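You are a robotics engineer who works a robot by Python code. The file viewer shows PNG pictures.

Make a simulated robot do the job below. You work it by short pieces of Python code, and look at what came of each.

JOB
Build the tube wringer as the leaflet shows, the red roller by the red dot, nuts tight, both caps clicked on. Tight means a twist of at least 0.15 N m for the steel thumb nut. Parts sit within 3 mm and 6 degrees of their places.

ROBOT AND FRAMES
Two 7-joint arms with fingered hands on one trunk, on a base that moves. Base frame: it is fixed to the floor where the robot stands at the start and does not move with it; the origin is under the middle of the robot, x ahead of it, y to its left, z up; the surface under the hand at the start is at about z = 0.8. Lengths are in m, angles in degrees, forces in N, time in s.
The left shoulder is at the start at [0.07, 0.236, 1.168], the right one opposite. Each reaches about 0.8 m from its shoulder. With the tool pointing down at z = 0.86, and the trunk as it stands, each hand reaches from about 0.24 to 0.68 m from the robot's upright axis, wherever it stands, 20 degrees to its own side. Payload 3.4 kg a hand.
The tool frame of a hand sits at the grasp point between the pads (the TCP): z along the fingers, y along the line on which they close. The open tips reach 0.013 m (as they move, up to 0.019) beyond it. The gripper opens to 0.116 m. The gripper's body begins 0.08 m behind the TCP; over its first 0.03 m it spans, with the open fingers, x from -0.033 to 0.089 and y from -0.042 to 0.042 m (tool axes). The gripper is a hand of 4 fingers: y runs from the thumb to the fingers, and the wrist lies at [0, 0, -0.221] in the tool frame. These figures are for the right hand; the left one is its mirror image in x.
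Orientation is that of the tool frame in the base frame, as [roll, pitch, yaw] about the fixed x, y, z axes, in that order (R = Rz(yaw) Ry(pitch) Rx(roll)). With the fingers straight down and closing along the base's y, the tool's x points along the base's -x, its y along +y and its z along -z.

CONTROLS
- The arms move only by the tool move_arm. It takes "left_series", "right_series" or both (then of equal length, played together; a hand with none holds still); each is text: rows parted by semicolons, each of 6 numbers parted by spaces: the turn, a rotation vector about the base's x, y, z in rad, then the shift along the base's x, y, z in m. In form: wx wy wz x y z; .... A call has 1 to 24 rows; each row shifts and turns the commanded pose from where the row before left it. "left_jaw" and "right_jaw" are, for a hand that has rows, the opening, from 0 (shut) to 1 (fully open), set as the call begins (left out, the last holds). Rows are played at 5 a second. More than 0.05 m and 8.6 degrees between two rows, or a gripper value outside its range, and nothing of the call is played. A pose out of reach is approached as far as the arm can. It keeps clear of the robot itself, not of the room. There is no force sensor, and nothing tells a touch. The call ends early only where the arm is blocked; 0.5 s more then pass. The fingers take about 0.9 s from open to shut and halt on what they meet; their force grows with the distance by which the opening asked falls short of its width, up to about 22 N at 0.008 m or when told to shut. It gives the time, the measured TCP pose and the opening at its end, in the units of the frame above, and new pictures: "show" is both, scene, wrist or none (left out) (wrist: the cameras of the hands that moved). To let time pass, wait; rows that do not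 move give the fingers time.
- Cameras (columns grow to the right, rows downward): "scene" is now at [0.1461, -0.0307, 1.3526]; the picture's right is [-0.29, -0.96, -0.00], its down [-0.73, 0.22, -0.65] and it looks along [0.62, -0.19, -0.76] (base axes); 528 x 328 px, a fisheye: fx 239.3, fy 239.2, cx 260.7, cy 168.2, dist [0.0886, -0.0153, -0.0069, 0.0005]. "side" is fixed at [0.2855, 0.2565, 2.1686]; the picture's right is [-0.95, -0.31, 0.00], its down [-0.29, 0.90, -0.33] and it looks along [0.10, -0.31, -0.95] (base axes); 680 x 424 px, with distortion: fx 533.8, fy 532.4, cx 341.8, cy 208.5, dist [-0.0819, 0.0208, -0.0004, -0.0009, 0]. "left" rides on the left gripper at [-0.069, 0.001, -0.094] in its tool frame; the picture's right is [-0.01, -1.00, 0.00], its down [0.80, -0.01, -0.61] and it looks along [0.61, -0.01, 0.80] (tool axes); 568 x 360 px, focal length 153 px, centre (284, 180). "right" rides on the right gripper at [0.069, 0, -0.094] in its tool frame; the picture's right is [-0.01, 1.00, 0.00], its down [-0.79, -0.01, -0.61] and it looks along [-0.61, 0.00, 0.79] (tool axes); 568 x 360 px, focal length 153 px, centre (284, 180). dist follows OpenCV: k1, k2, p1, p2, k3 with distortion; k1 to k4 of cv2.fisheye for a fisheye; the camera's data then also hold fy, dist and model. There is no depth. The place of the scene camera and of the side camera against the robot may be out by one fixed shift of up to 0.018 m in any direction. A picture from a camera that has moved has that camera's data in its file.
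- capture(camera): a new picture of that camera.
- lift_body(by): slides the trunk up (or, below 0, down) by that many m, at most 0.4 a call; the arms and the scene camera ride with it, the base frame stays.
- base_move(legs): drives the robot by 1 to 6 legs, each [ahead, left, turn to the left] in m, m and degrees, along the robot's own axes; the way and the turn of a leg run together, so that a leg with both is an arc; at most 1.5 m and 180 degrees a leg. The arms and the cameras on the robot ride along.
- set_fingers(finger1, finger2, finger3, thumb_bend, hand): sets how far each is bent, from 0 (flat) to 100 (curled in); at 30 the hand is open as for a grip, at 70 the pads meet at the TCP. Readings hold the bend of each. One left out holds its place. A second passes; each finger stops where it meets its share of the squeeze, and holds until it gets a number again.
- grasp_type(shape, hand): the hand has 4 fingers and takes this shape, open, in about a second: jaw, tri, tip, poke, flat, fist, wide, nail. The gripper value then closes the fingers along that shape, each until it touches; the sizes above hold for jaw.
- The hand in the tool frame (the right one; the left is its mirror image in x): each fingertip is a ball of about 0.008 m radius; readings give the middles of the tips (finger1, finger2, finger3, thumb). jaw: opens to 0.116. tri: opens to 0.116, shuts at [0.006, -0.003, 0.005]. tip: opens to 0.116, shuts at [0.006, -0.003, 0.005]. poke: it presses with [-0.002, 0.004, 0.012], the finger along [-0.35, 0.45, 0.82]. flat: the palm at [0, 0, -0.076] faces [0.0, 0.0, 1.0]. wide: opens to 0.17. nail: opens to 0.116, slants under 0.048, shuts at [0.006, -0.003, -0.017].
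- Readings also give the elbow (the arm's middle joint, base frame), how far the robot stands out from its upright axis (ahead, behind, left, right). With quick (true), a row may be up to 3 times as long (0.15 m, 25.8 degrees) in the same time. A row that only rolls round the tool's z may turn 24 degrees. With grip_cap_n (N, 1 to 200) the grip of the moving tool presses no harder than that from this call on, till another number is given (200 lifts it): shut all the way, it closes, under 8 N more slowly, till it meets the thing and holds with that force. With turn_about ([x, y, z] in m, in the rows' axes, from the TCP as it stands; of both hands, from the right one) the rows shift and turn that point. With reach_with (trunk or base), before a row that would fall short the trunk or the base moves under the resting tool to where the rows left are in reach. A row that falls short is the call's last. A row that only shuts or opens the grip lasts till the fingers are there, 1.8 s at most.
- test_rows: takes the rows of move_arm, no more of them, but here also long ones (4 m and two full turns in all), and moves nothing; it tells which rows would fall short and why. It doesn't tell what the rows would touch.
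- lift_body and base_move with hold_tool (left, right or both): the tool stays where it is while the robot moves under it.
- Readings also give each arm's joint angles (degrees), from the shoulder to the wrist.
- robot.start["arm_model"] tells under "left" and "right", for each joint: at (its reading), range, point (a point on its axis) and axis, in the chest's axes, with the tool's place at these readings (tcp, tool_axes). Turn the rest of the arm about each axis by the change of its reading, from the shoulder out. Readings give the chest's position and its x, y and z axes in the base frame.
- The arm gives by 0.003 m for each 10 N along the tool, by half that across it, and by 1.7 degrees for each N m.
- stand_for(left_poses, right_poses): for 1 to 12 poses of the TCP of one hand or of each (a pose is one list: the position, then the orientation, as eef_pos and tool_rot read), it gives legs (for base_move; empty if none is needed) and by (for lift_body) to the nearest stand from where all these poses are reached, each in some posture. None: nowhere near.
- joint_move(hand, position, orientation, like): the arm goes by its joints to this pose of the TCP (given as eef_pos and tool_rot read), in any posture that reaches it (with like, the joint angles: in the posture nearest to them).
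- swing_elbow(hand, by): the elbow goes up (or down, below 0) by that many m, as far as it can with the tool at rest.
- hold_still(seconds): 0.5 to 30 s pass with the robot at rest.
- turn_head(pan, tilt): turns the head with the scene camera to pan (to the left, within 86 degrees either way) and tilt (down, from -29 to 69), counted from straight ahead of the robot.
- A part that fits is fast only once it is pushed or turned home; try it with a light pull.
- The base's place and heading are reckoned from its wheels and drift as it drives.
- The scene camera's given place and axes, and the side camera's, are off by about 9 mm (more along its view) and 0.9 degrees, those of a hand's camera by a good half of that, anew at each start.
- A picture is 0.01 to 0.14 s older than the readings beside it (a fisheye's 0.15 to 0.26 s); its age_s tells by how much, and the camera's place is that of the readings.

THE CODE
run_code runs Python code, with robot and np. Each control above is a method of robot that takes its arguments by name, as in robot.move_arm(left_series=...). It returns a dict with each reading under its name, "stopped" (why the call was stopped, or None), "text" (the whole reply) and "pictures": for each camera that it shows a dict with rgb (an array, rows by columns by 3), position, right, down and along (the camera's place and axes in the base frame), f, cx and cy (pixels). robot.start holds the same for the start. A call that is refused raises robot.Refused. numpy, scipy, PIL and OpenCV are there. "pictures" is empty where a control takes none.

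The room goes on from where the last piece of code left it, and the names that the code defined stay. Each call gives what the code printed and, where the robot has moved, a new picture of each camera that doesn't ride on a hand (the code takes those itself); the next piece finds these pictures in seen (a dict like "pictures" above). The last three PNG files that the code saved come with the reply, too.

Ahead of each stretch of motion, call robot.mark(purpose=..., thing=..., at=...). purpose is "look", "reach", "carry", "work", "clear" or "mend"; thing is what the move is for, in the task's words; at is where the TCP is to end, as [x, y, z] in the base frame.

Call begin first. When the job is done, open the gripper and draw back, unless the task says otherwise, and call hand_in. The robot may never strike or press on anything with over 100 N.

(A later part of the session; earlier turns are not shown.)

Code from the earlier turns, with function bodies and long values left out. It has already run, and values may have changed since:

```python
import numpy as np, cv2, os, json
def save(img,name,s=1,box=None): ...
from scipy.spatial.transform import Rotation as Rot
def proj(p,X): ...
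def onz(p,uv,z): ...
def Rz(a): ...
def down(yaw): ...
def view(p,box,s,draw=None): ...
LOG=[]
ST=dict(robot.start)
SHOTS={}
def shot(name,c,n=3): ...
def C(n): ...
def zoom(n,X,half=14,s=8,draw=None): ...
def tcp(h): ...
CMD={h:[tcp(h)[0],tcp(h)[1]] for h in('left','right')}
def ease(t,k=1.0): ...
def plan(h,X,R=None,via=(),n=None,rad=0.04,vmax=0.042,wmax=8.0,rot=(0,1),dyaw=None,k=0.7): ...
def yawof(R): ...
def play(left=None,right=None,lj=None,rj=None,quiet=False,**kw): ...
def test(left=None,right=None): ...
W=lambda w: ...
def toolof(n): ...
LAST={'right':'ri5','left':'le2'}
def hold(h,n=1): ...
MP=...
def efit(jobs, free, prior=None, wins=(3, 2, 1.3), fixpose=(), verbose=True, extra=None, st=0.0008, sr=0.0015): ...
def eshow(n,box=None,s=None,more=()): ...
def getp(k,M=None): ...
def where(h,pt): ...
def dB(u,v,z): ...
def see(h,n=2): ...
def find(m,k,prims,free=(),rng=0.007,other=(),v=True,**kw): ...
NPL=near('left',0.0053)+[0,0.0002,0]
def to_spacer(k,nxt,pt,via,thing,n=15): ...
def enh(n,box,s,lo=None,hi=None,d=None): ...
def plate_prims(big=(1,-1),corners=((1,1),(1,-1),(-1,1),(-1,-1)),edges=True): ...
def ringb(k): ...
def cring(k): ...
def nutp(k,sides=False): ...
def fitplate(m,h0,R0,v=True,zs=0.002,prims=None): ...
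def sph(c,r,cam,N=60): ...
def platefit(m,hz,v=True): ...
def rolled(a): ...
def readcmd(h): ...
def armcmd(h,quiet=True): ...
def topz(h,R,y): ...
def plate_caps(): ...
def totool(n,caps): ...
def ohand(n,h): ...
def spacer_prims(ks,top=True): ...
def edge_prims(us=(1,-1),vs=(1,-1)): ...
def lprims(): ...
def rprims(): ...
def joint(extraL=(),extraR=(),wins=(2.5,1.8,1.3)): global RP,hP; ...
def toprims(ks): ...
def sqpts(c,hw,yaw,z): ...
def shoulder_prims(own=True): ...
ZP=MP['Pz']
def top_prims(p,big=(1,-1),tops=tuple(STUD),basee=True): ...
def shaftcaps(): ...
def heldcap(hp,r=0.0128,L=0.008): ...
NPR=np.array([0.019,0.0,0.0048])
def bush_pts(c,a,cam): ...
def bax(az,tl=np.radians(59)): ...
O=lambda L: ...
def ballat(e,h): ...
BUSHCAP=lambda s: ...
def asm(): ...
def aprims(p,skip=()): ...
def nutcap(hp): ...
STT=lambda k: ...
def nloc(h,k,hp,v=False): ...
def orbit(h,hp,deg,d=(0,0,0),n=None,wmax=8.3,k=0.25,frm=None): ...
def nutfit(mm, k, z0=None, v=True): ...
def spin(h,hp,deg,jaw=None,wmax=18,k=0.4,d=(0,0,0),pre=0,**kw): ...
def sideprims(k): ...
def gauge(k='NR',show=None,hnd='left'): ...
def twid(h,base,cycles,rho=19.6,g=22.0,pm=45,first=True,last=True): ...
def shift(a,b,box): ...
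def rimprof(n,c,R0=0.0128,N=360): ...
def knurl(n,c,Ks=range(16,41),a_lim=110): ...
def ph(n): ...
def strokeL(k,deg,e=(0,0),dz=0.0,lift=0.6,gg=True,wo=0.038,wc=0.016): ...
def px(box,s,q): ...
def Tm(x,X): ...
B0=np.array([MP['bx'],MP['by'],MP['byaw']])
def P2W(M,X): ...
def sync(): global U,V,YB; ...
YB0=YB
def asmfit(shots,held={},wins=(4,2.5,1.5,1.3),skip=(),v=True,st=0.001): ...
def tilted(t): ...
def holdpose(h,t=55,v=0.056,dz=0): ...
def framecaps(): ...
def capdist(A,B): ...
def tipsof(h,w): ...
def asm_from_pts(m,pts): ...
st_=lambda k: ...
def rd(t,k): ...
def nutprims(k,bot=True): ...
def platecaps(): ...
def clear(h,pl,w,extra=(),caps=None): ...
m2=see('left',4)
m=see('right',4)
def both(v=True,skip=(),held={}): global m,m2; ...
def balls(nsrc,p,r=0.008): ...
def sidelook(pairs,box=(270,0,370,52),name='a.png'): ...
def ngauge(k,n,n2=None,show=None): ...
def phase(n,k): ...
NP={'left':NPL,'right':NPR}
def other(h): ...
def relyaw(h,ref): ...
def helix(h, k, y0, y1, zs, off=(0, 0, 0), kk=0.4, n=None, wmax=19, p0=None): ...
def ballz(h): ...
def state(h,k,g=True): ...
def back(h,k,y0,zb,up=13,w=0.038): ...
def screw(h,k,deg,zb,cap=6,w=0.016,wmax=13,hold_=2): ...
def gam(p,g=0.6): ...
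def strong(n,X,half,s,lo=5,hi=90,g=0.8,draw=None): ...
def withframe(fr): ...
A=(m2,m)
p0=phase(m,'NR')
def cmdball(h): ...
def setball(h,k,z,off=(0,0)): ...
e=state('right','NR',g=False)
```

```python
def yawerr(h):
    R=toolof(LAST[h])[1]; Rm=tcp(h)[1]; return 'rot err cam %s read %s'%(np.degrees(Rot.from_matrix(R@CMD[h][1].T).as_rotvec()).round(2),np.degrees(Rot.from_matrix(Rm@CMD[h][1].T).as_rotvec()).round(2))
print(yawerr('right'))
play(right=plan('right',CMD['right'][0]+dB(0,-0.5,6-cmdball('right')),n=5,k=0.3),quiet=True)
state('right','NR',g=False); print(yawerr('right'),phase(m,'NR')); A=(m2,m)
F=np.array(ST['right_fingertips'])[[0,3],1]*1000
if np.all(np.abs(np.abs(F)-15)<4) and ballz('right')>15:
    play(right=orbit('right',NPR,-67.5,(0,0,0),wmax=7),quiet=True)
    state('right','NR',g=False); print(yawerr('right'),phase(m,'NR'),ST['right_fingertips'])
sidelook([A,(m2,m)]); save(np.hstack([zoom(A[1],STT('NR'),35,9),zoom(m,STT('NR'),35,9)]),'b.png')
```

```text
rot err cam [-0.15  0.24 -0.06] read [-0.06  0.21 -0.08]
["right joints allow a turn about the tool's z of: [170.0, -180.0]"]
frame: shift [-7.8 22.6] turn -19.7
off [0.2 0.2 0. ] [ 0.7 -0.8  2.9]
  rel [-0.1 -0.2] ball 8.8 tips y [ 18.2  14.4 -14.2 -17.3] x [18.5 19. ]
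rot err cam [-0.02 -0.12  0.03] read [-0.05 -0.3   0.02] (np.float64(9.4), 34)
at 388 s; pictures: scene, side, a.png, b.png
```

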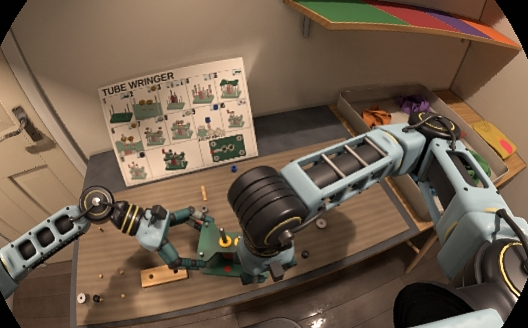

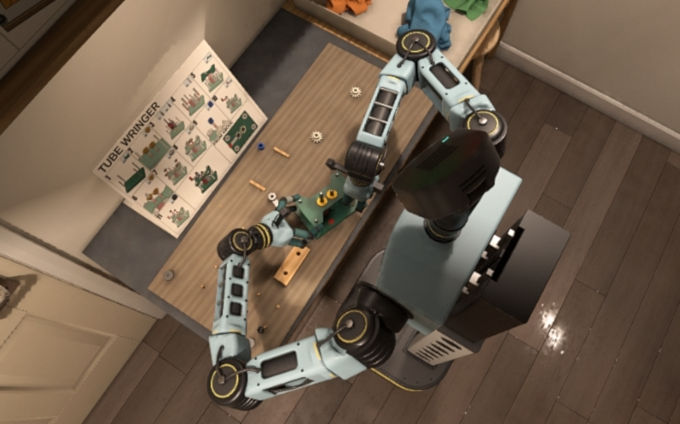

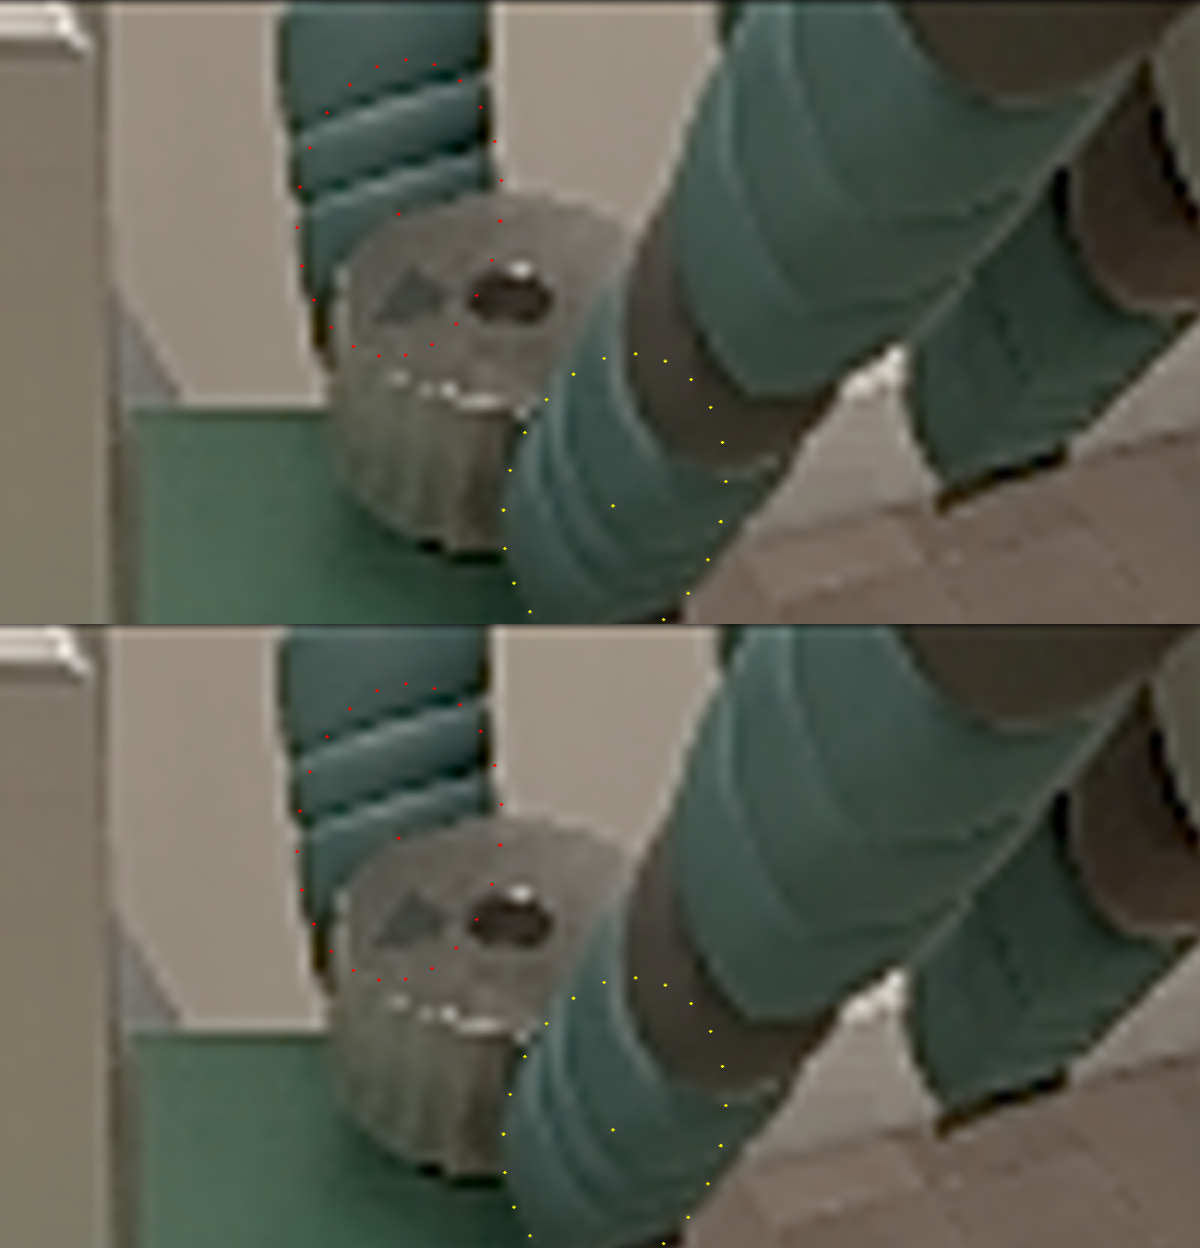

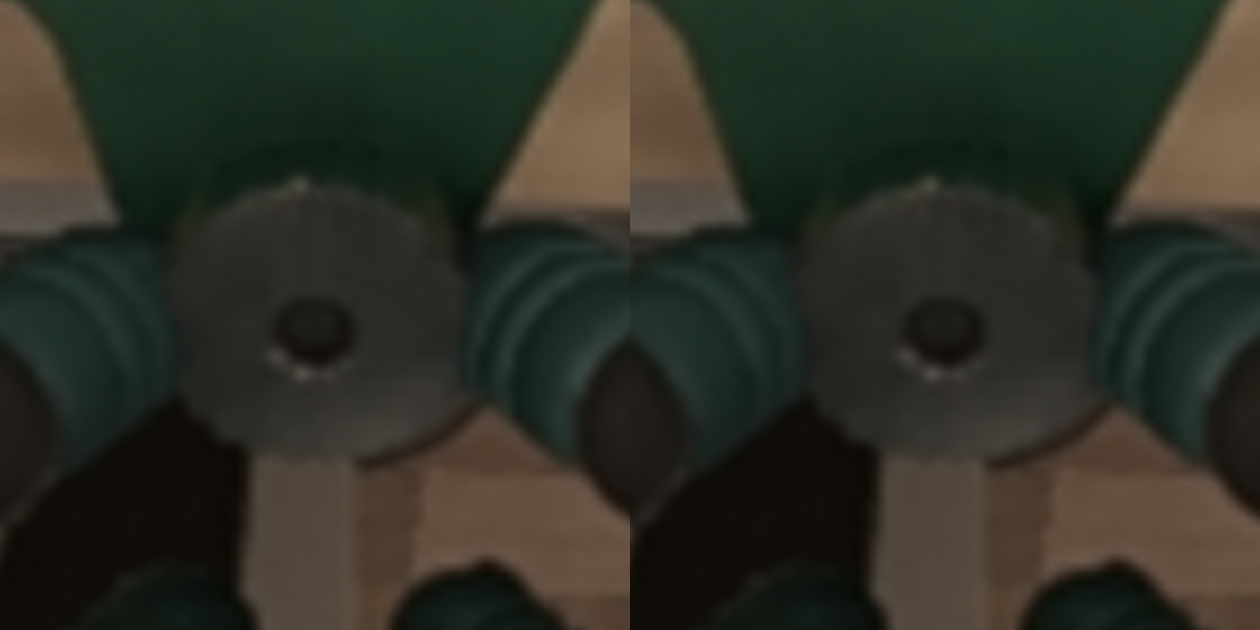

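```python
play(right=orbit('right',NPR,-37.5,(0,0,0),wmax=7),quiet=True)
state('right','NR',g=False); print(yawerr('right'),phase(m,'NR'),ST['right_fingertips'])
sidelook([(m2,m)]); save(np.hstack([zoom(A[1],STT('NR'),35,9),zoom(m,STT('NR'),35,9)]),'b.png')
```

```text
["right joints allow a turn about the tool's z of: [130.0, -220.0]"]
frame: shift [-10.4  22.1] turn -20.3
off [-0.1 -0.9 -0.1] [ 0.1 -1.8  4.5]
  rel [2.5 0.3] ball 9.7 tips y [ 17.8  14.4 -14.2 -15.5] x [19.  17.3]
rot err cam [-0.08 -0.12  0.29] read [-0.08 -0.21  0.22] (np.float64(13.5), 34) [[0.019, 0.0178, 0.0062], [-0.019, 0.0144, 0.0042], [-0.0191, -0.0142, 0.005], [0.0173, -0.0155, 0.0051]]
at 392 s; pictures: scene, side, a.png, b.png
```

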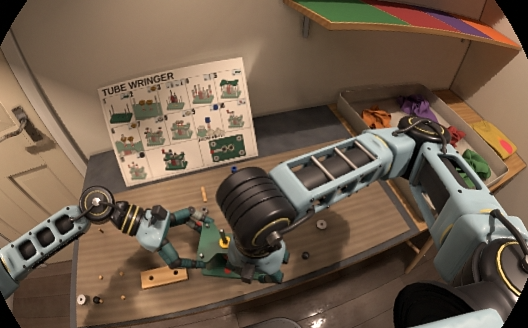

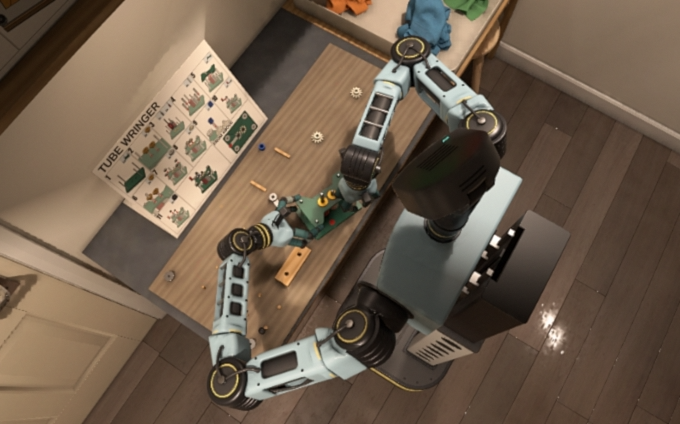

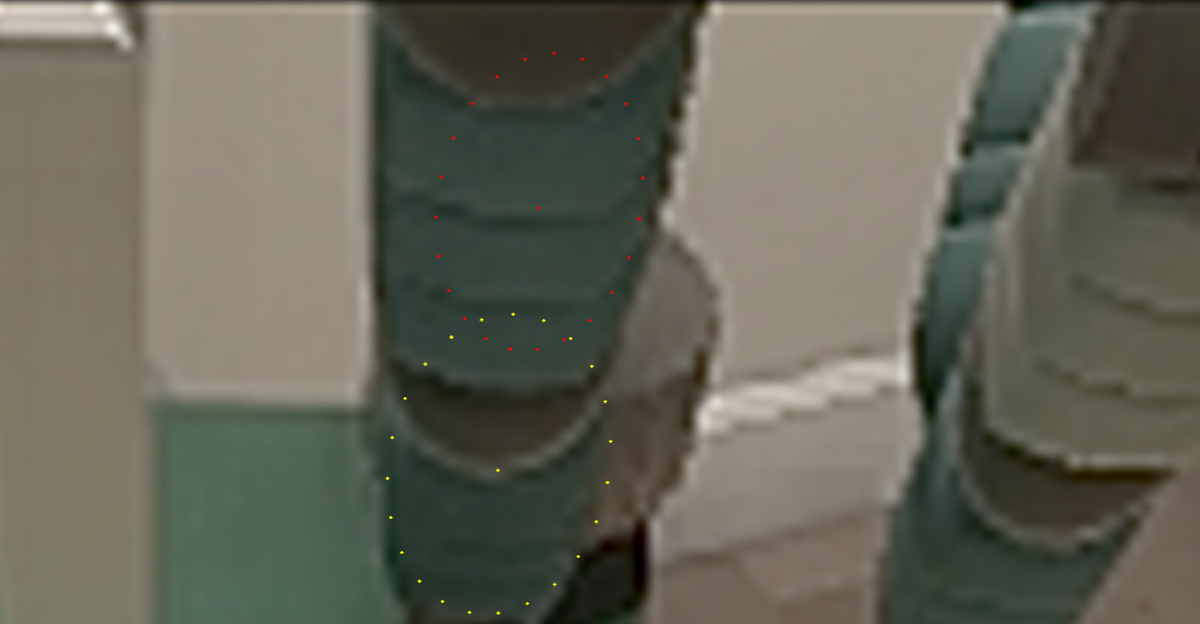

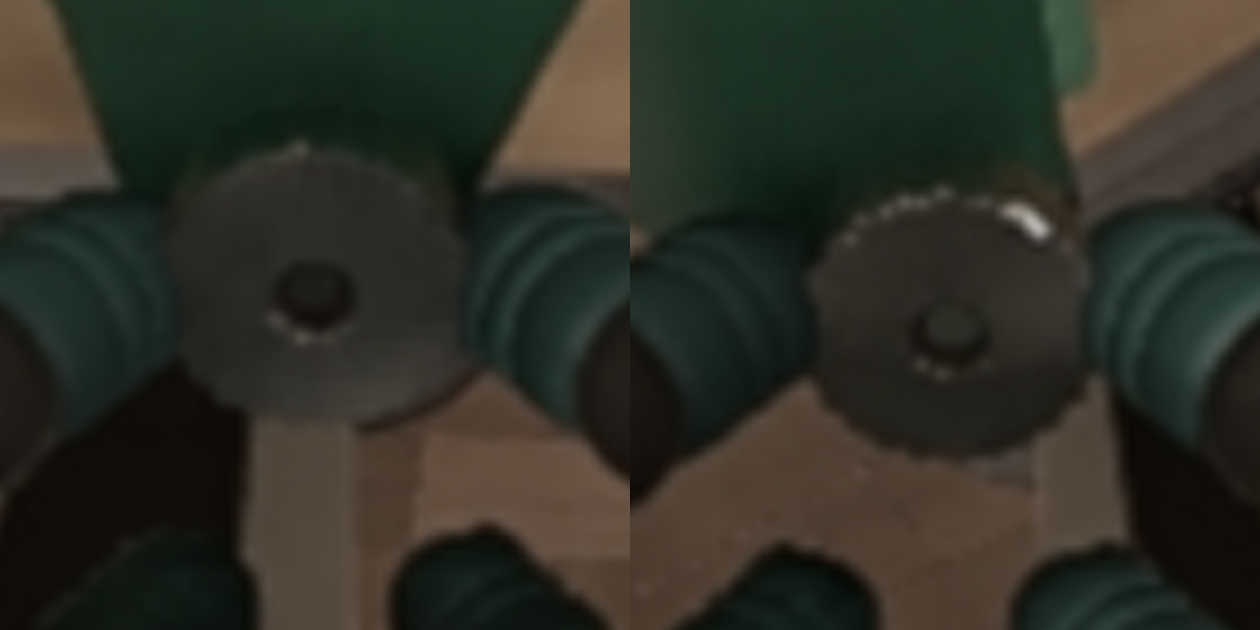

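```python
play(right=plan('right',CMD['right'][0]+dB(-2.2,0,0),n=2,k=0.3),quiet=True)
play(right=hold('right',1),rj=W(0.008),grip_cap_n=200,quiet=True)
state('right','NR',g=False); print(yawerr('right'),phase(m,'NR'),ST['right_fingertips']); A=(m2,m)
sidelook([(m2,m)]); save(zoom(m,STT('NR'),45,9),'b.png')
```

```text
["right joints allow a turn about the tool's z of: [130.0, -220.0]"]
["right joints allow a turn about the tool's z of: [130.0, -220.0]"]
frame: shift [-10.2  22.1] turn -20.5
off [ 0.1 -0.4  0.4] [-0.4 -2.7  5. ]
  rel [ 0.5 -1. ] ball 12.6 tips y [ 13.5   6.3  -1.9 -15. ] x [18.9 18.3]
rot err cam [-0.21 -0.08  0.33] read [-0.07 -0.07  0.32] (np.float64(10.2), 18) [[0.0189, 0.0135, 0.003], [-0.019, 0.0063, 0.0021], [-0.0194, -0.0019, -0.0001], [0.0183, -0.015, 0.0036]]
at 394 s; pictures: scene, side, a.png, b.png
```

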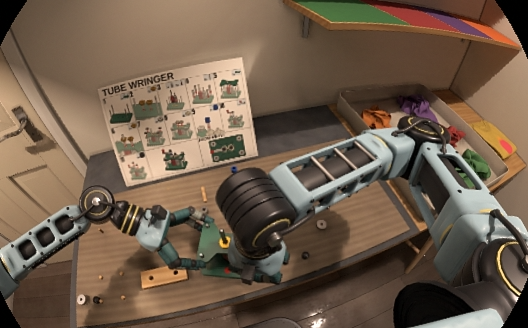

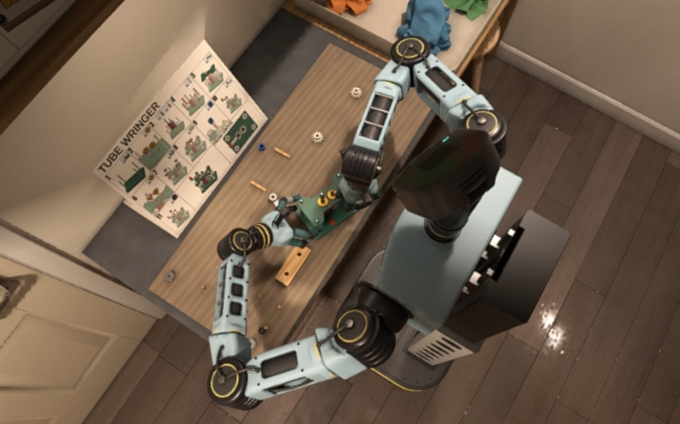

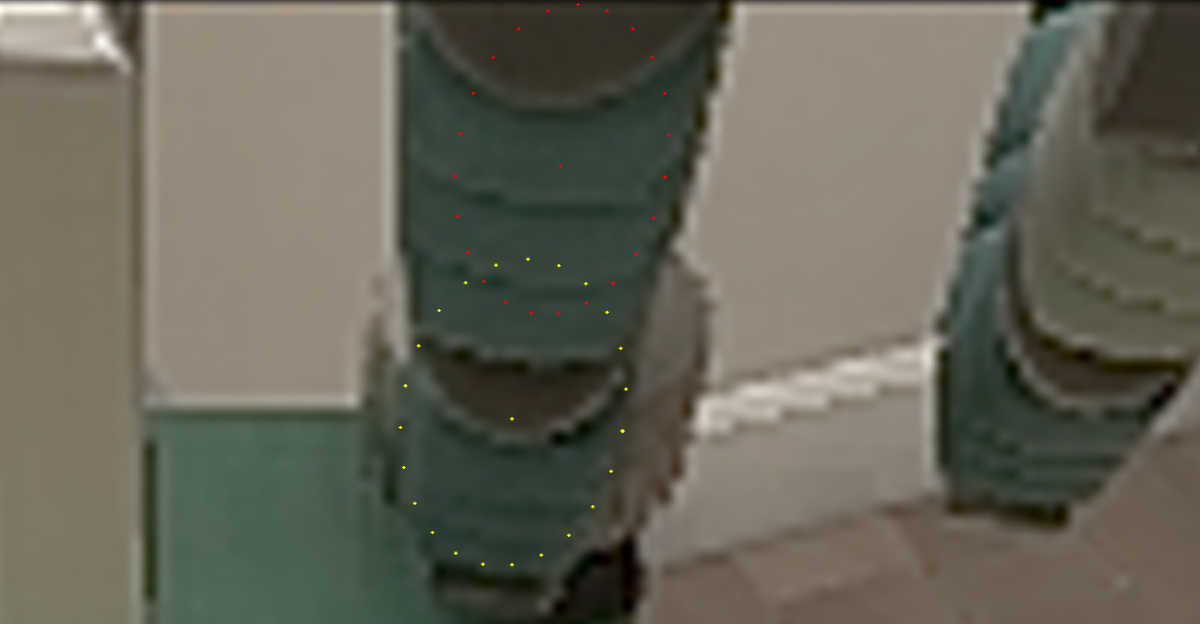

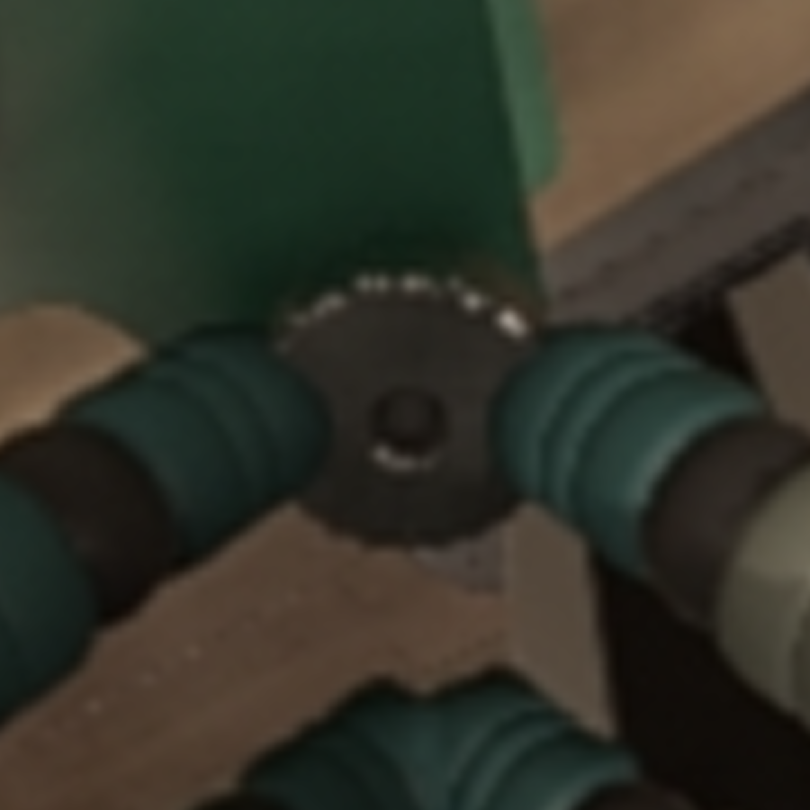

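```python
play(right=orbit('right',NPR,-30,(0,0,0),wmax=7),quiet=True)
state('right','NR',g=False); print(yawerr('right'),phase(m,'NR'),ST['right_fingertips']); print('left',yawerr('left'))
sidelook([(m2,m)]); save(np.hstack([zoom(A[1],STT('NR'),35,9),zoom(m,STT('NR'),35,9)]),'b.png')
```

```text
STOPPED: stopped in row 5 (right hand): the arm was blocked; the commanded pose is now the measured one
["right joints allow a turn about the tool's z of: [100.0, -240.0]", 'stopped in row 5 (right hand): the arm was blocked; the commanded pose is now the measured one']
frame: shift [-11.7  24.1] turn -21.0
off [-0.5  0.5 -1.1] [ 0.9 -0.8 11.7]
  rel [5.  2.2] ball 23.3 tips y [ 2.3  7.2  0.  -5.6] x [18.9 19.1]
rot err cam [-1.1  -0.4   8.08] read [-1.12 -0.44  8.13] (np.float64(11.8), 43) [[0.0189, 0.0023, -0.0002], [-0.0184, 0.0072, 0.0026], [-0.0189, 0.0, -0.0007], [0.0191, -0.0056, -0.0005]]
left rot err cam [ 0.05 -0.14 -0.34] read [ 0.02 -0.15 -0.19]
at 396 s; pictures: scene, side, a.png, b.png
```

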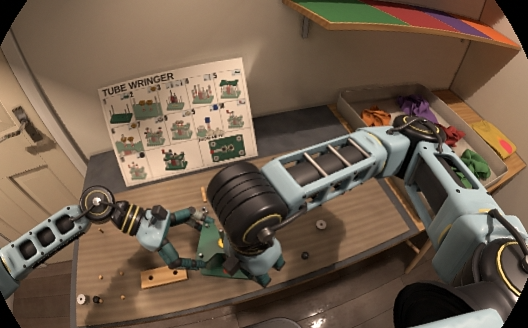

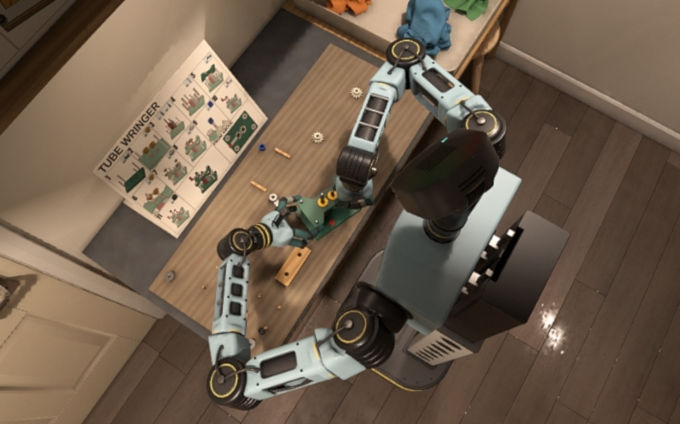

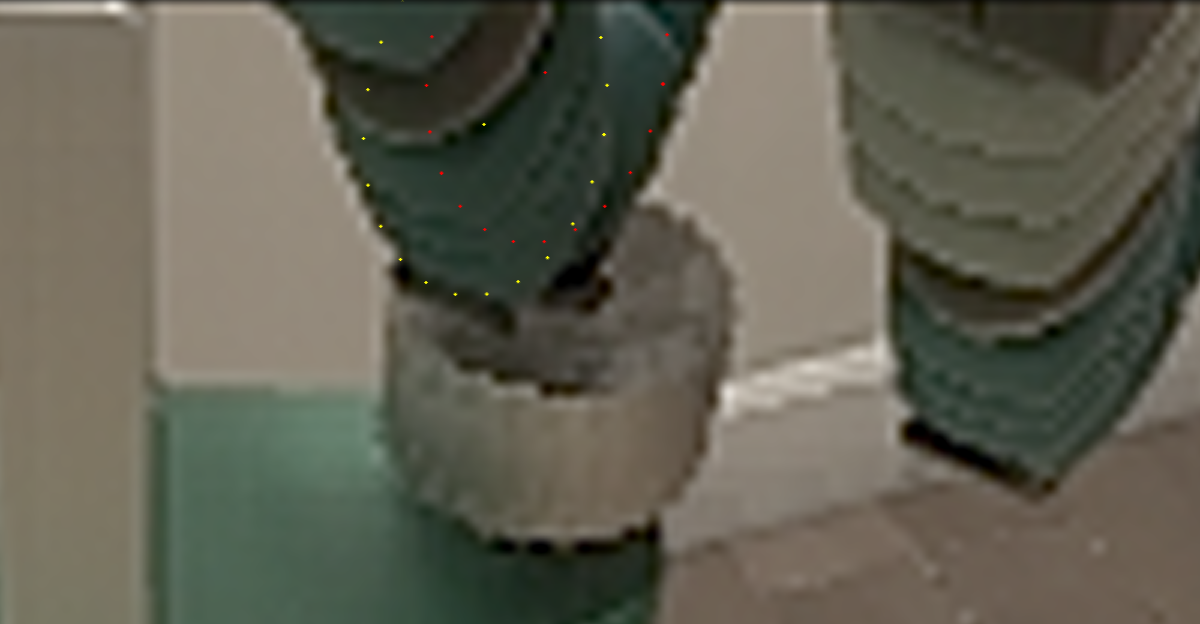

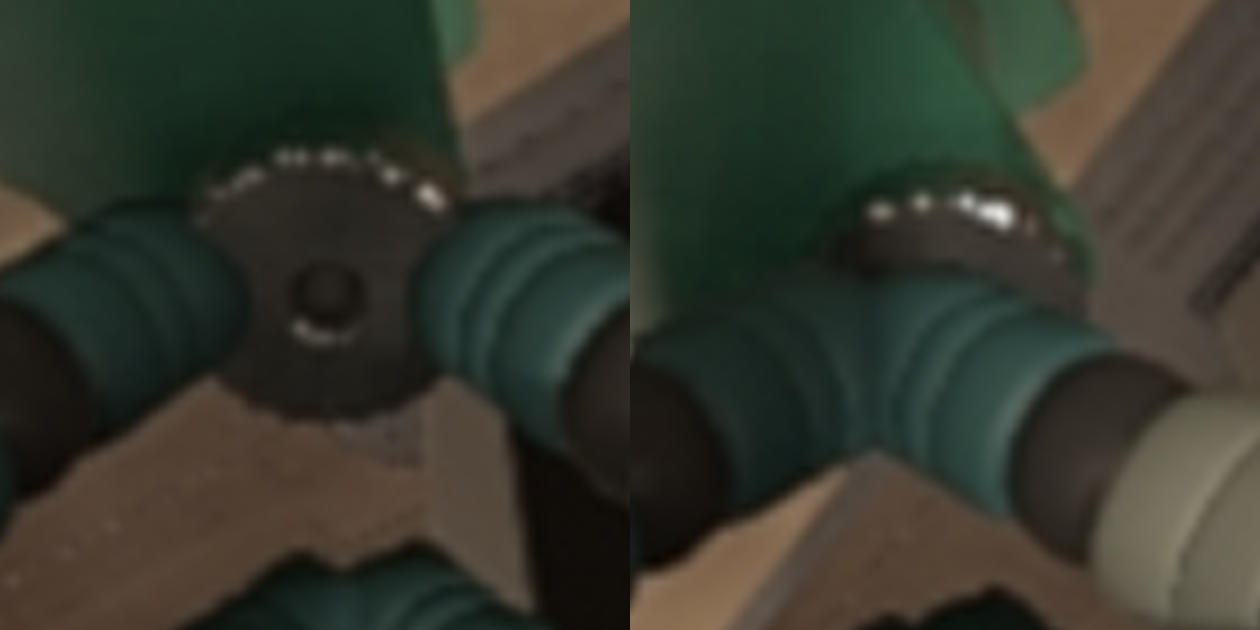

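```python
CMD['right'][1]=tcp('right')[1]; pA=armcmd('right'); print(pA,tcp('right')[0]); CMD['right'][0]=0.5*(pA+tcp('right')[0])
robot.mark(purpose='clear',thing='thumb nut',at=(CMD['right'][0]+[0,0,0.02]).tolist())
play(right=plan('right',CMD['right'][0]+[0,0,0.018],n=3,k=0.3),quiet=True)
def turnback(frac,n):
    c,R=CMD['left']; b1=np.array([MP['bx'],MP['by'],0]); dy=np.degrees(B0[2]-MP['byaw']); b0=np.array([B0[0],B0[1],0])
    g1=c+R@NPL; g0=b0+Rz(dy)@(g1-b1); pl=[]
    for i in range(1,n+1):
        s=frac*ease(i/n,0.6); Rn=Rz(dy*s)@R; pl.append((g1+(g0-g1)*s-Rn@NPL,Rn))
    Q=Rz(dy*frac); b=g1+(g0-g1)*frac+Q@(b1-g1); return pl,(b[0],b[1],MP['byaw']+np.radians(dy*frac))
Rr=down(YB0+215); Xr=np.r_[getp('NA')[:2],0.838]-Rr@NPR*[1,1,0]; cr=CMD['right'][0]
pr=plan('right',Xr,Rr,via=[cr+dB(0,-40,15),Xr+[0,0.03,0.09]],n=15,rad=0.04,rot=(0.1,0.9))
pl,fr=turnback(0.5,11); pl=hold('left',4)+pl
test(left=pl,right=pr); print(clear('right',pr,0.038))
```

```text
[ 0.401  -0.1804  0.9173] [ 0.4053 -0.1774  0.9196]
["right joints allow a turn about the tool's z of: [100.0, -240.0]"]
right hand would fall short: row 4, 5, 6, 7, 8 (row 4: joint 4 at its end (1 is at the shoulder); short by 0.016 m and 5.0 degrees; another posture of the arm reaches the last pose; with reach_with the robot looks for a place from which the rows are in reach)
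left fingertips at the last pose, as now bent (base frame): [[0.539, -0.149, 0.894], [0.539, -0.126, 0.862], [0.466, -0.092, 0.862], [0.451, -0.109, 0.894]]
right fingertips at the last pose, as now bent (base frame): [[0.422, -0.4, 0.832], [0.387, -0.413, 0.834], [0.379, -0.392, 0.834], [0.413, -0.378, 0.833]]
[17, 23, 25, 24, 26, 38, 56, 67, 80, 87, 87, 88, 92, 96, 98]
at 397 s; pictures: scene, side
```

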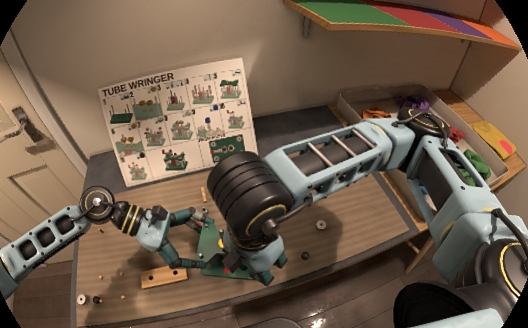

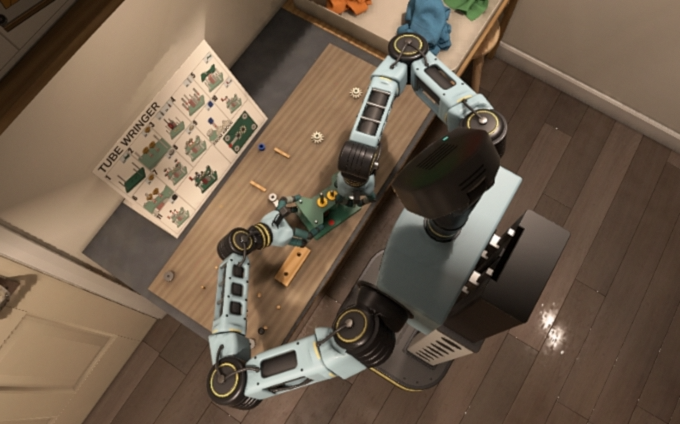

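```python
pA=armcmd('right'); print(pA,tcp('right')[0],CMD['right'][0],np.degrees(Rot.from_matrix(tcp('right')[1]@CMD['right'][1].T).as_rotvec())); CMD['right'][0]=0.5*(pA+tcp('right')[0]); CMD['right'][1]=tcp('right')[1]
Rr=down(YB0+295); Xr=np.r_[getp('NA')[:2],0.838]-Rr@NPR*[1,1,0]; cr=CMD['right'][0]
dy=(yawof(Rr)-yawof(CMD['right'][1]))%360
pr=plan('right',Xr,Rr,via=[np.array([0.435,-0.225,0.945]),np.array([0.445,-0.31,0.935]),Xr+[0.005,0.01,0.06]],n=24,rad=0.04,dyaw=dy,k=0.25)
pl,fr=turnback(0.5,12); pl=hold('left',12)+pl
test(left=pl,right=pr); print(dy,clear('right',pr,0.038))
```

```text
[ 0.4007 -0.1809  0.9355] [ 0.4022 -0.1818  0.9355] [ 0.4031 -0.1789  0.9365] [ 0.3745  0.1404 -0.3   ]
every row is in reach
left fingertips at the last pose, as now bent (base frame): [[0.539, -0.149, 0.894], [0.539, -0.126, 0.862], [0.466, -0.092, 0.862], [0.451, -0.109, 0.894]]
right fingertips at the last pose, as now bent (base frame): [[0.432, -0.384, 0.833], [0.439, -0.421, 0.834], [0.416, -0.426, 0.834], [0.408, -0.389, 0.834]]
170.19794514576665 [10, 10, 13, 14, 16, 21, 19, 18, 21, 26, 33, 39, 48, 58, 69, 82, 94, 107, 118, 127, 128, 124, 121, 118]
at 397 s; pictures: scene, side
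```

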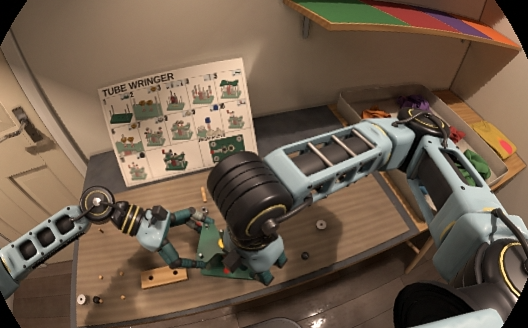

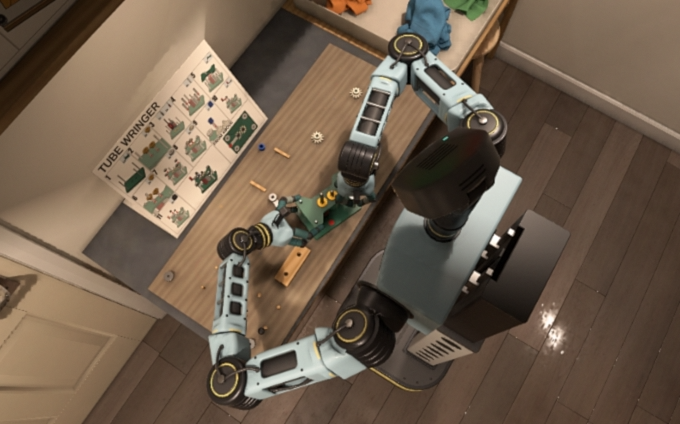

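```python
robot.mark(purpose='mend',thing='fallen thumb nut (right hand); frame turned back (left hand)',at=Xr.tolist())
play(left=pl,right=pr,rj=W(0.036))
withframe(fr); m2=see('left',4); m=see('right',4)
efit({m2:(aprims(C(m2)),(),asm())},['bx','by','byaw'],prior=dict(byaw=0.1),wins=(6,4,2.5,1.5),fixpose=[m2]); sync()
save(eshow(m2),'a.png'); print(ST['left_fingertips'],yawerr('left'))
MP['NAz']=0.8208; x=find(m,'NA',nutp('NA'),free=['NAz'],prior=dict(NAz=0.001)); save(zoom(m,getp('NA'),50,8),'c.png')
```

```text
["left joints allow a turn about the tool's z of: [20.0, -360.0]", "right joints allow a turn about the tool's z of: [320.0, -20.0]"]
left t=402.6 [ 0.5    -0.1135  0.8809] yaw -115.9 err mm [-0.1  1.1  0.4] deg [-0.1 -0.1 -1.3] w 0.0746 q [56, 57, -82, 116, -66, 45, -157] chest z 1.1695
right t=402.6 [ 0.4228 -0.4046  0.8388] yaw -79.5 err mm [-1.4  1.1  0.8] deg [-0.1  0.4 -0.1] w 0.0365 q [64, 77, -86, 130, -108, 78, -150] chest z 1.1695
bx=472.56(0.16) by=-178.57(0.17) byaw=-22.97(0.15)
le231_  pw:18/0.50 pa:6/0.56 pb:13/0.83 psh:16/0.76 topFL:9/0.70 topFR:10/1.03 topNL:10/0.21 eu1:3/0.53 eu-1:11/0.65 ev1:12/0.46 bush:5/0.85
frame: shift [-3.9 12.6] turn -8.6
[[-0.019, 0.0546, 0.0032], [0.0189, 0.0382, 0.0053], [0.0189, -0.0394, 0.0051], [-0.0182, -0.0498, 0.0036]] rot err cam [-0.14 -0.13 -1.09] read [-0.14 -0.06 -1.29]
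NAx=428.92(0.12) NAy=-387.69(0.35) NAz=818.93(0.61)
ri232_  NA_onr:35/0.19 NA_onb:10/0.52
NA coarse [6.8 0.2] in tool [15.95  8.57 19.57]
at 403 s; pictures: scene, side, a.png, c.png
```

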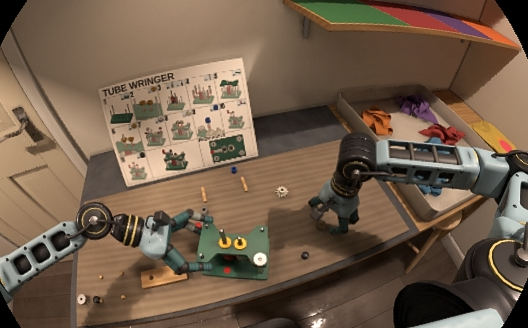

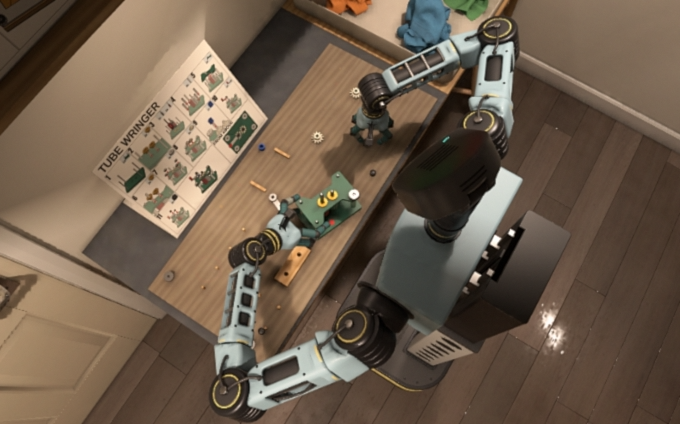

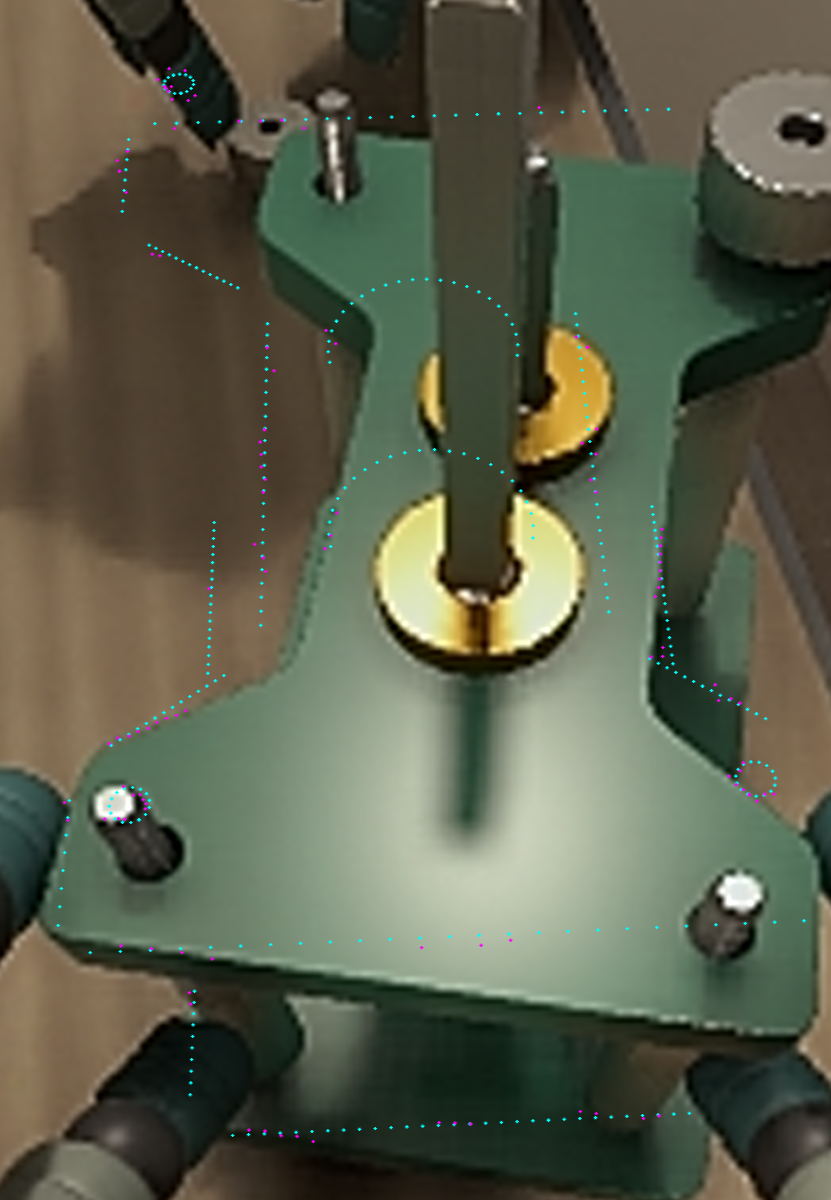

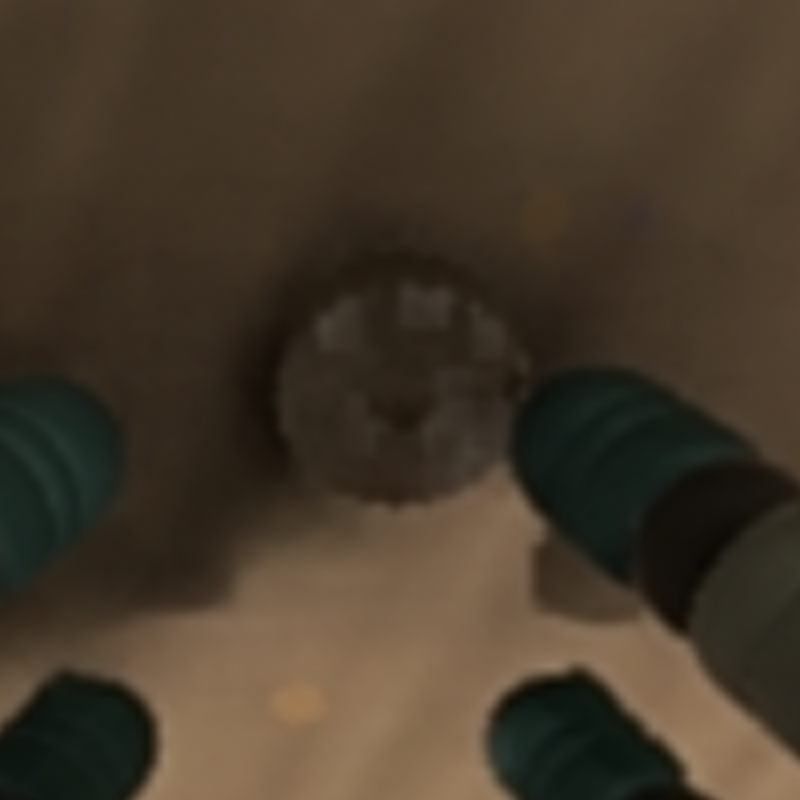

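```python
shot('siN','side',6); shot('scN','scene',6)
print([ (k,SHOTS[k].get('st',{}).get('time')) for k in SHOTS if k.startswith('si')])
g=lambda n:SHOTS[n]['rgb'].astype(float).mean(2)
def ana(a,b):
    A,B=g(a),g(b); return np.clip(np.stack([A,B,B],-1)*1.3,0,255)
save(ana('siM1','siN'),'a.png',2.6,box=(130,20,500,400))
save(ana('si5','siM1'),'b.png',2.6,box=(130,20,500,400))
```

```text
[('si0', 0.0), ('si1', 2.3), ('si5', 12.4), ('siM1', 343.8), ('siN', 402.6)]
at 403 s; pictures: a.png, b.png
```

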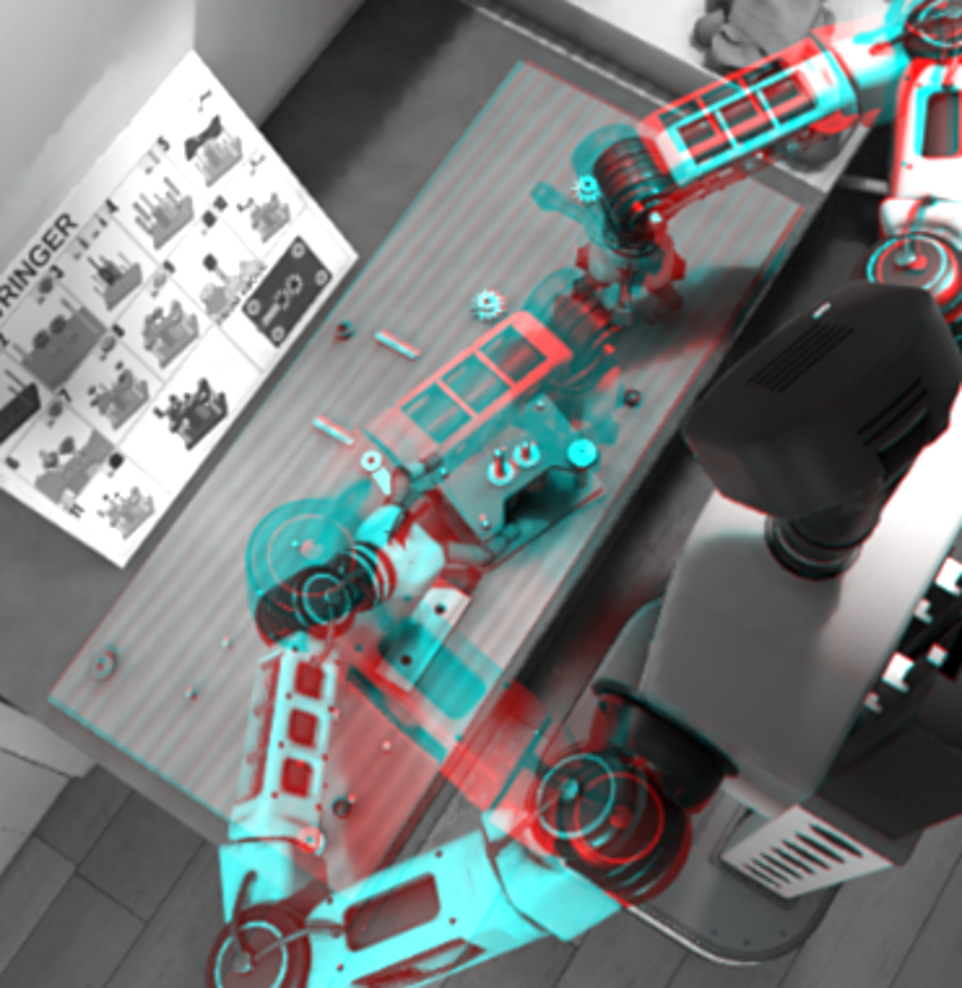

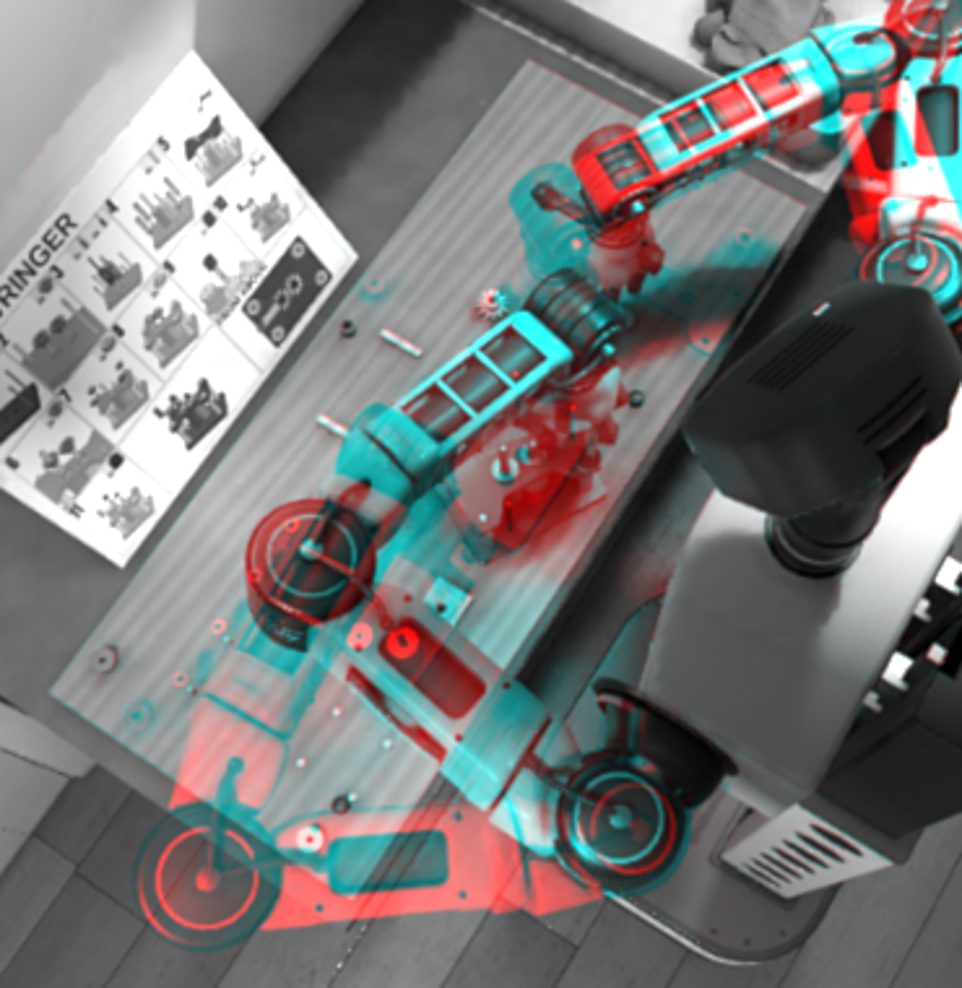

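```python
def match(a,b,X,half=6,rng=6):
    p=C(a); uv=proj(p,X)[0]; u,v=np.round(uv).astype(int); s=6
    A=view(SHOTS[a],(u-half,v-half,u+half+1,v+half+1),s).astype(np.float32); B=view(SHOTS[b],(u-half-rng,v-half-rng,u+half+rng+1,v+half+rng+1),s).astype(np.float32)
    r=cv2.matchTemplate(B,A,cv2.TM_CCOEFF_NORMED); j,i=np.unravel_index(r.argmax(),r.shape); d=np.array([i,j])/s-rng
    return onz(p,(uv+d)[None],X[2])-X,r.max()
PTS={'NB':[0.798,0.1256,0.82],'NC':[0.5401,0.2218,0.82],'collar':[0.697,-0.287,0.818],'gearA':[0.559,-0.363,0.817],'gearB':[0.498,-0.532,0.817],'capA':[0.381,-0.307,0.816],'capB':[0.524,0.18,0.816],'crank':[0.615,-0.158,0.816],'strip':[0.65,-0.28,0.812]}
for a,b in(('si5','siM1'),('si5','siN'),('siM1','siN')):
    print(a,b,{k:(lambda r:((r[0][:2]*1000).round(1).tolist(),round(float(r[1]),2)))(match(a,b,np.array(X))) for k,X in PTS.items()})
withframe((0.4648,-0.1675,np.radians(-34.5)))
efit({m2:(aprims(C(m2)),(),asm())},['bx','by','byaw'],prior=dict(byaw=0.1),wins=(6,4,2.5,1.5),fixpose=[m2]); sync()
save(eshow(m2),'a.png'); save(view(SHOTS['siN'],(200,90,300,250),7),'b.png')
```

```text
si5 siM1 {'NB': ([1.5, 0.9], 0.97), 'NC': ([2.6, 11.4], 0.52), 'collar': ([1.0, 1.4], 0.99), 'gearA': ([-8.5, -10.9], 0.29), 'gearB': ([-10.5, -24.4], 0.68), 'capA': ([13.3, 2.7], 0.63), 'capB': ([1.4, 2.2], 0.71), 'crank': ([4.2, 19.3], 0.62), 'strip': ([1.2, 2.0], 0.99)}
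si5 siN {'NB': ([0.1, 7.3], 0.95), 'NC': ([11.2, -5.2], 0.56), 'collar': ([5.0, 6.4], 0.99), 'gearA': ([-8.4, 3.3], 0.55), 'gearB': ([15.0, 4.8], 0.55), 'capA': ([5.7, 1.3], 0.99), 'capB': ([-1.9, 5.0], 0.46), 'crank': ([6.1, 15.4], 0.39), 'strip': ([6.0, 6.2], 0.99)}
siM1 siN {'NB': ([-1.2, 6.0], 0.97), 'NC': ([8.5, -12.0], 0.39), 'collar': ([3.6, 4.9], 0.99), 'gearA': ([4.6, 3.6], 0.78), 'gearB': ([-16.2, -5.8], 0.84), 'capA': ([1.7, -1.0], 0.77), 'capB': ([-3.1, 2.4], 0.65), 'crank': ([-12.7, 13.8], 0.4), 'strip': ([3.8, 4.4], 0.99)}
bx=466.85(0.08) by=-168.14(0.08) byaw=-34.28(0.08)
le231_  pw:46/0.36 pa:13/0.50 pb:31/0.50 psh:56/0.39 topFL:16/0.20 topFR:5/1.13 topNL:16/0.81 eu1:1/0.50 eu-1:24/0.16 ev1:26/0.40 bush:11/0.36
frame: shift [-9.6 23. ] turn -19.9
at 403 s; pictures: a.png, b.png
```

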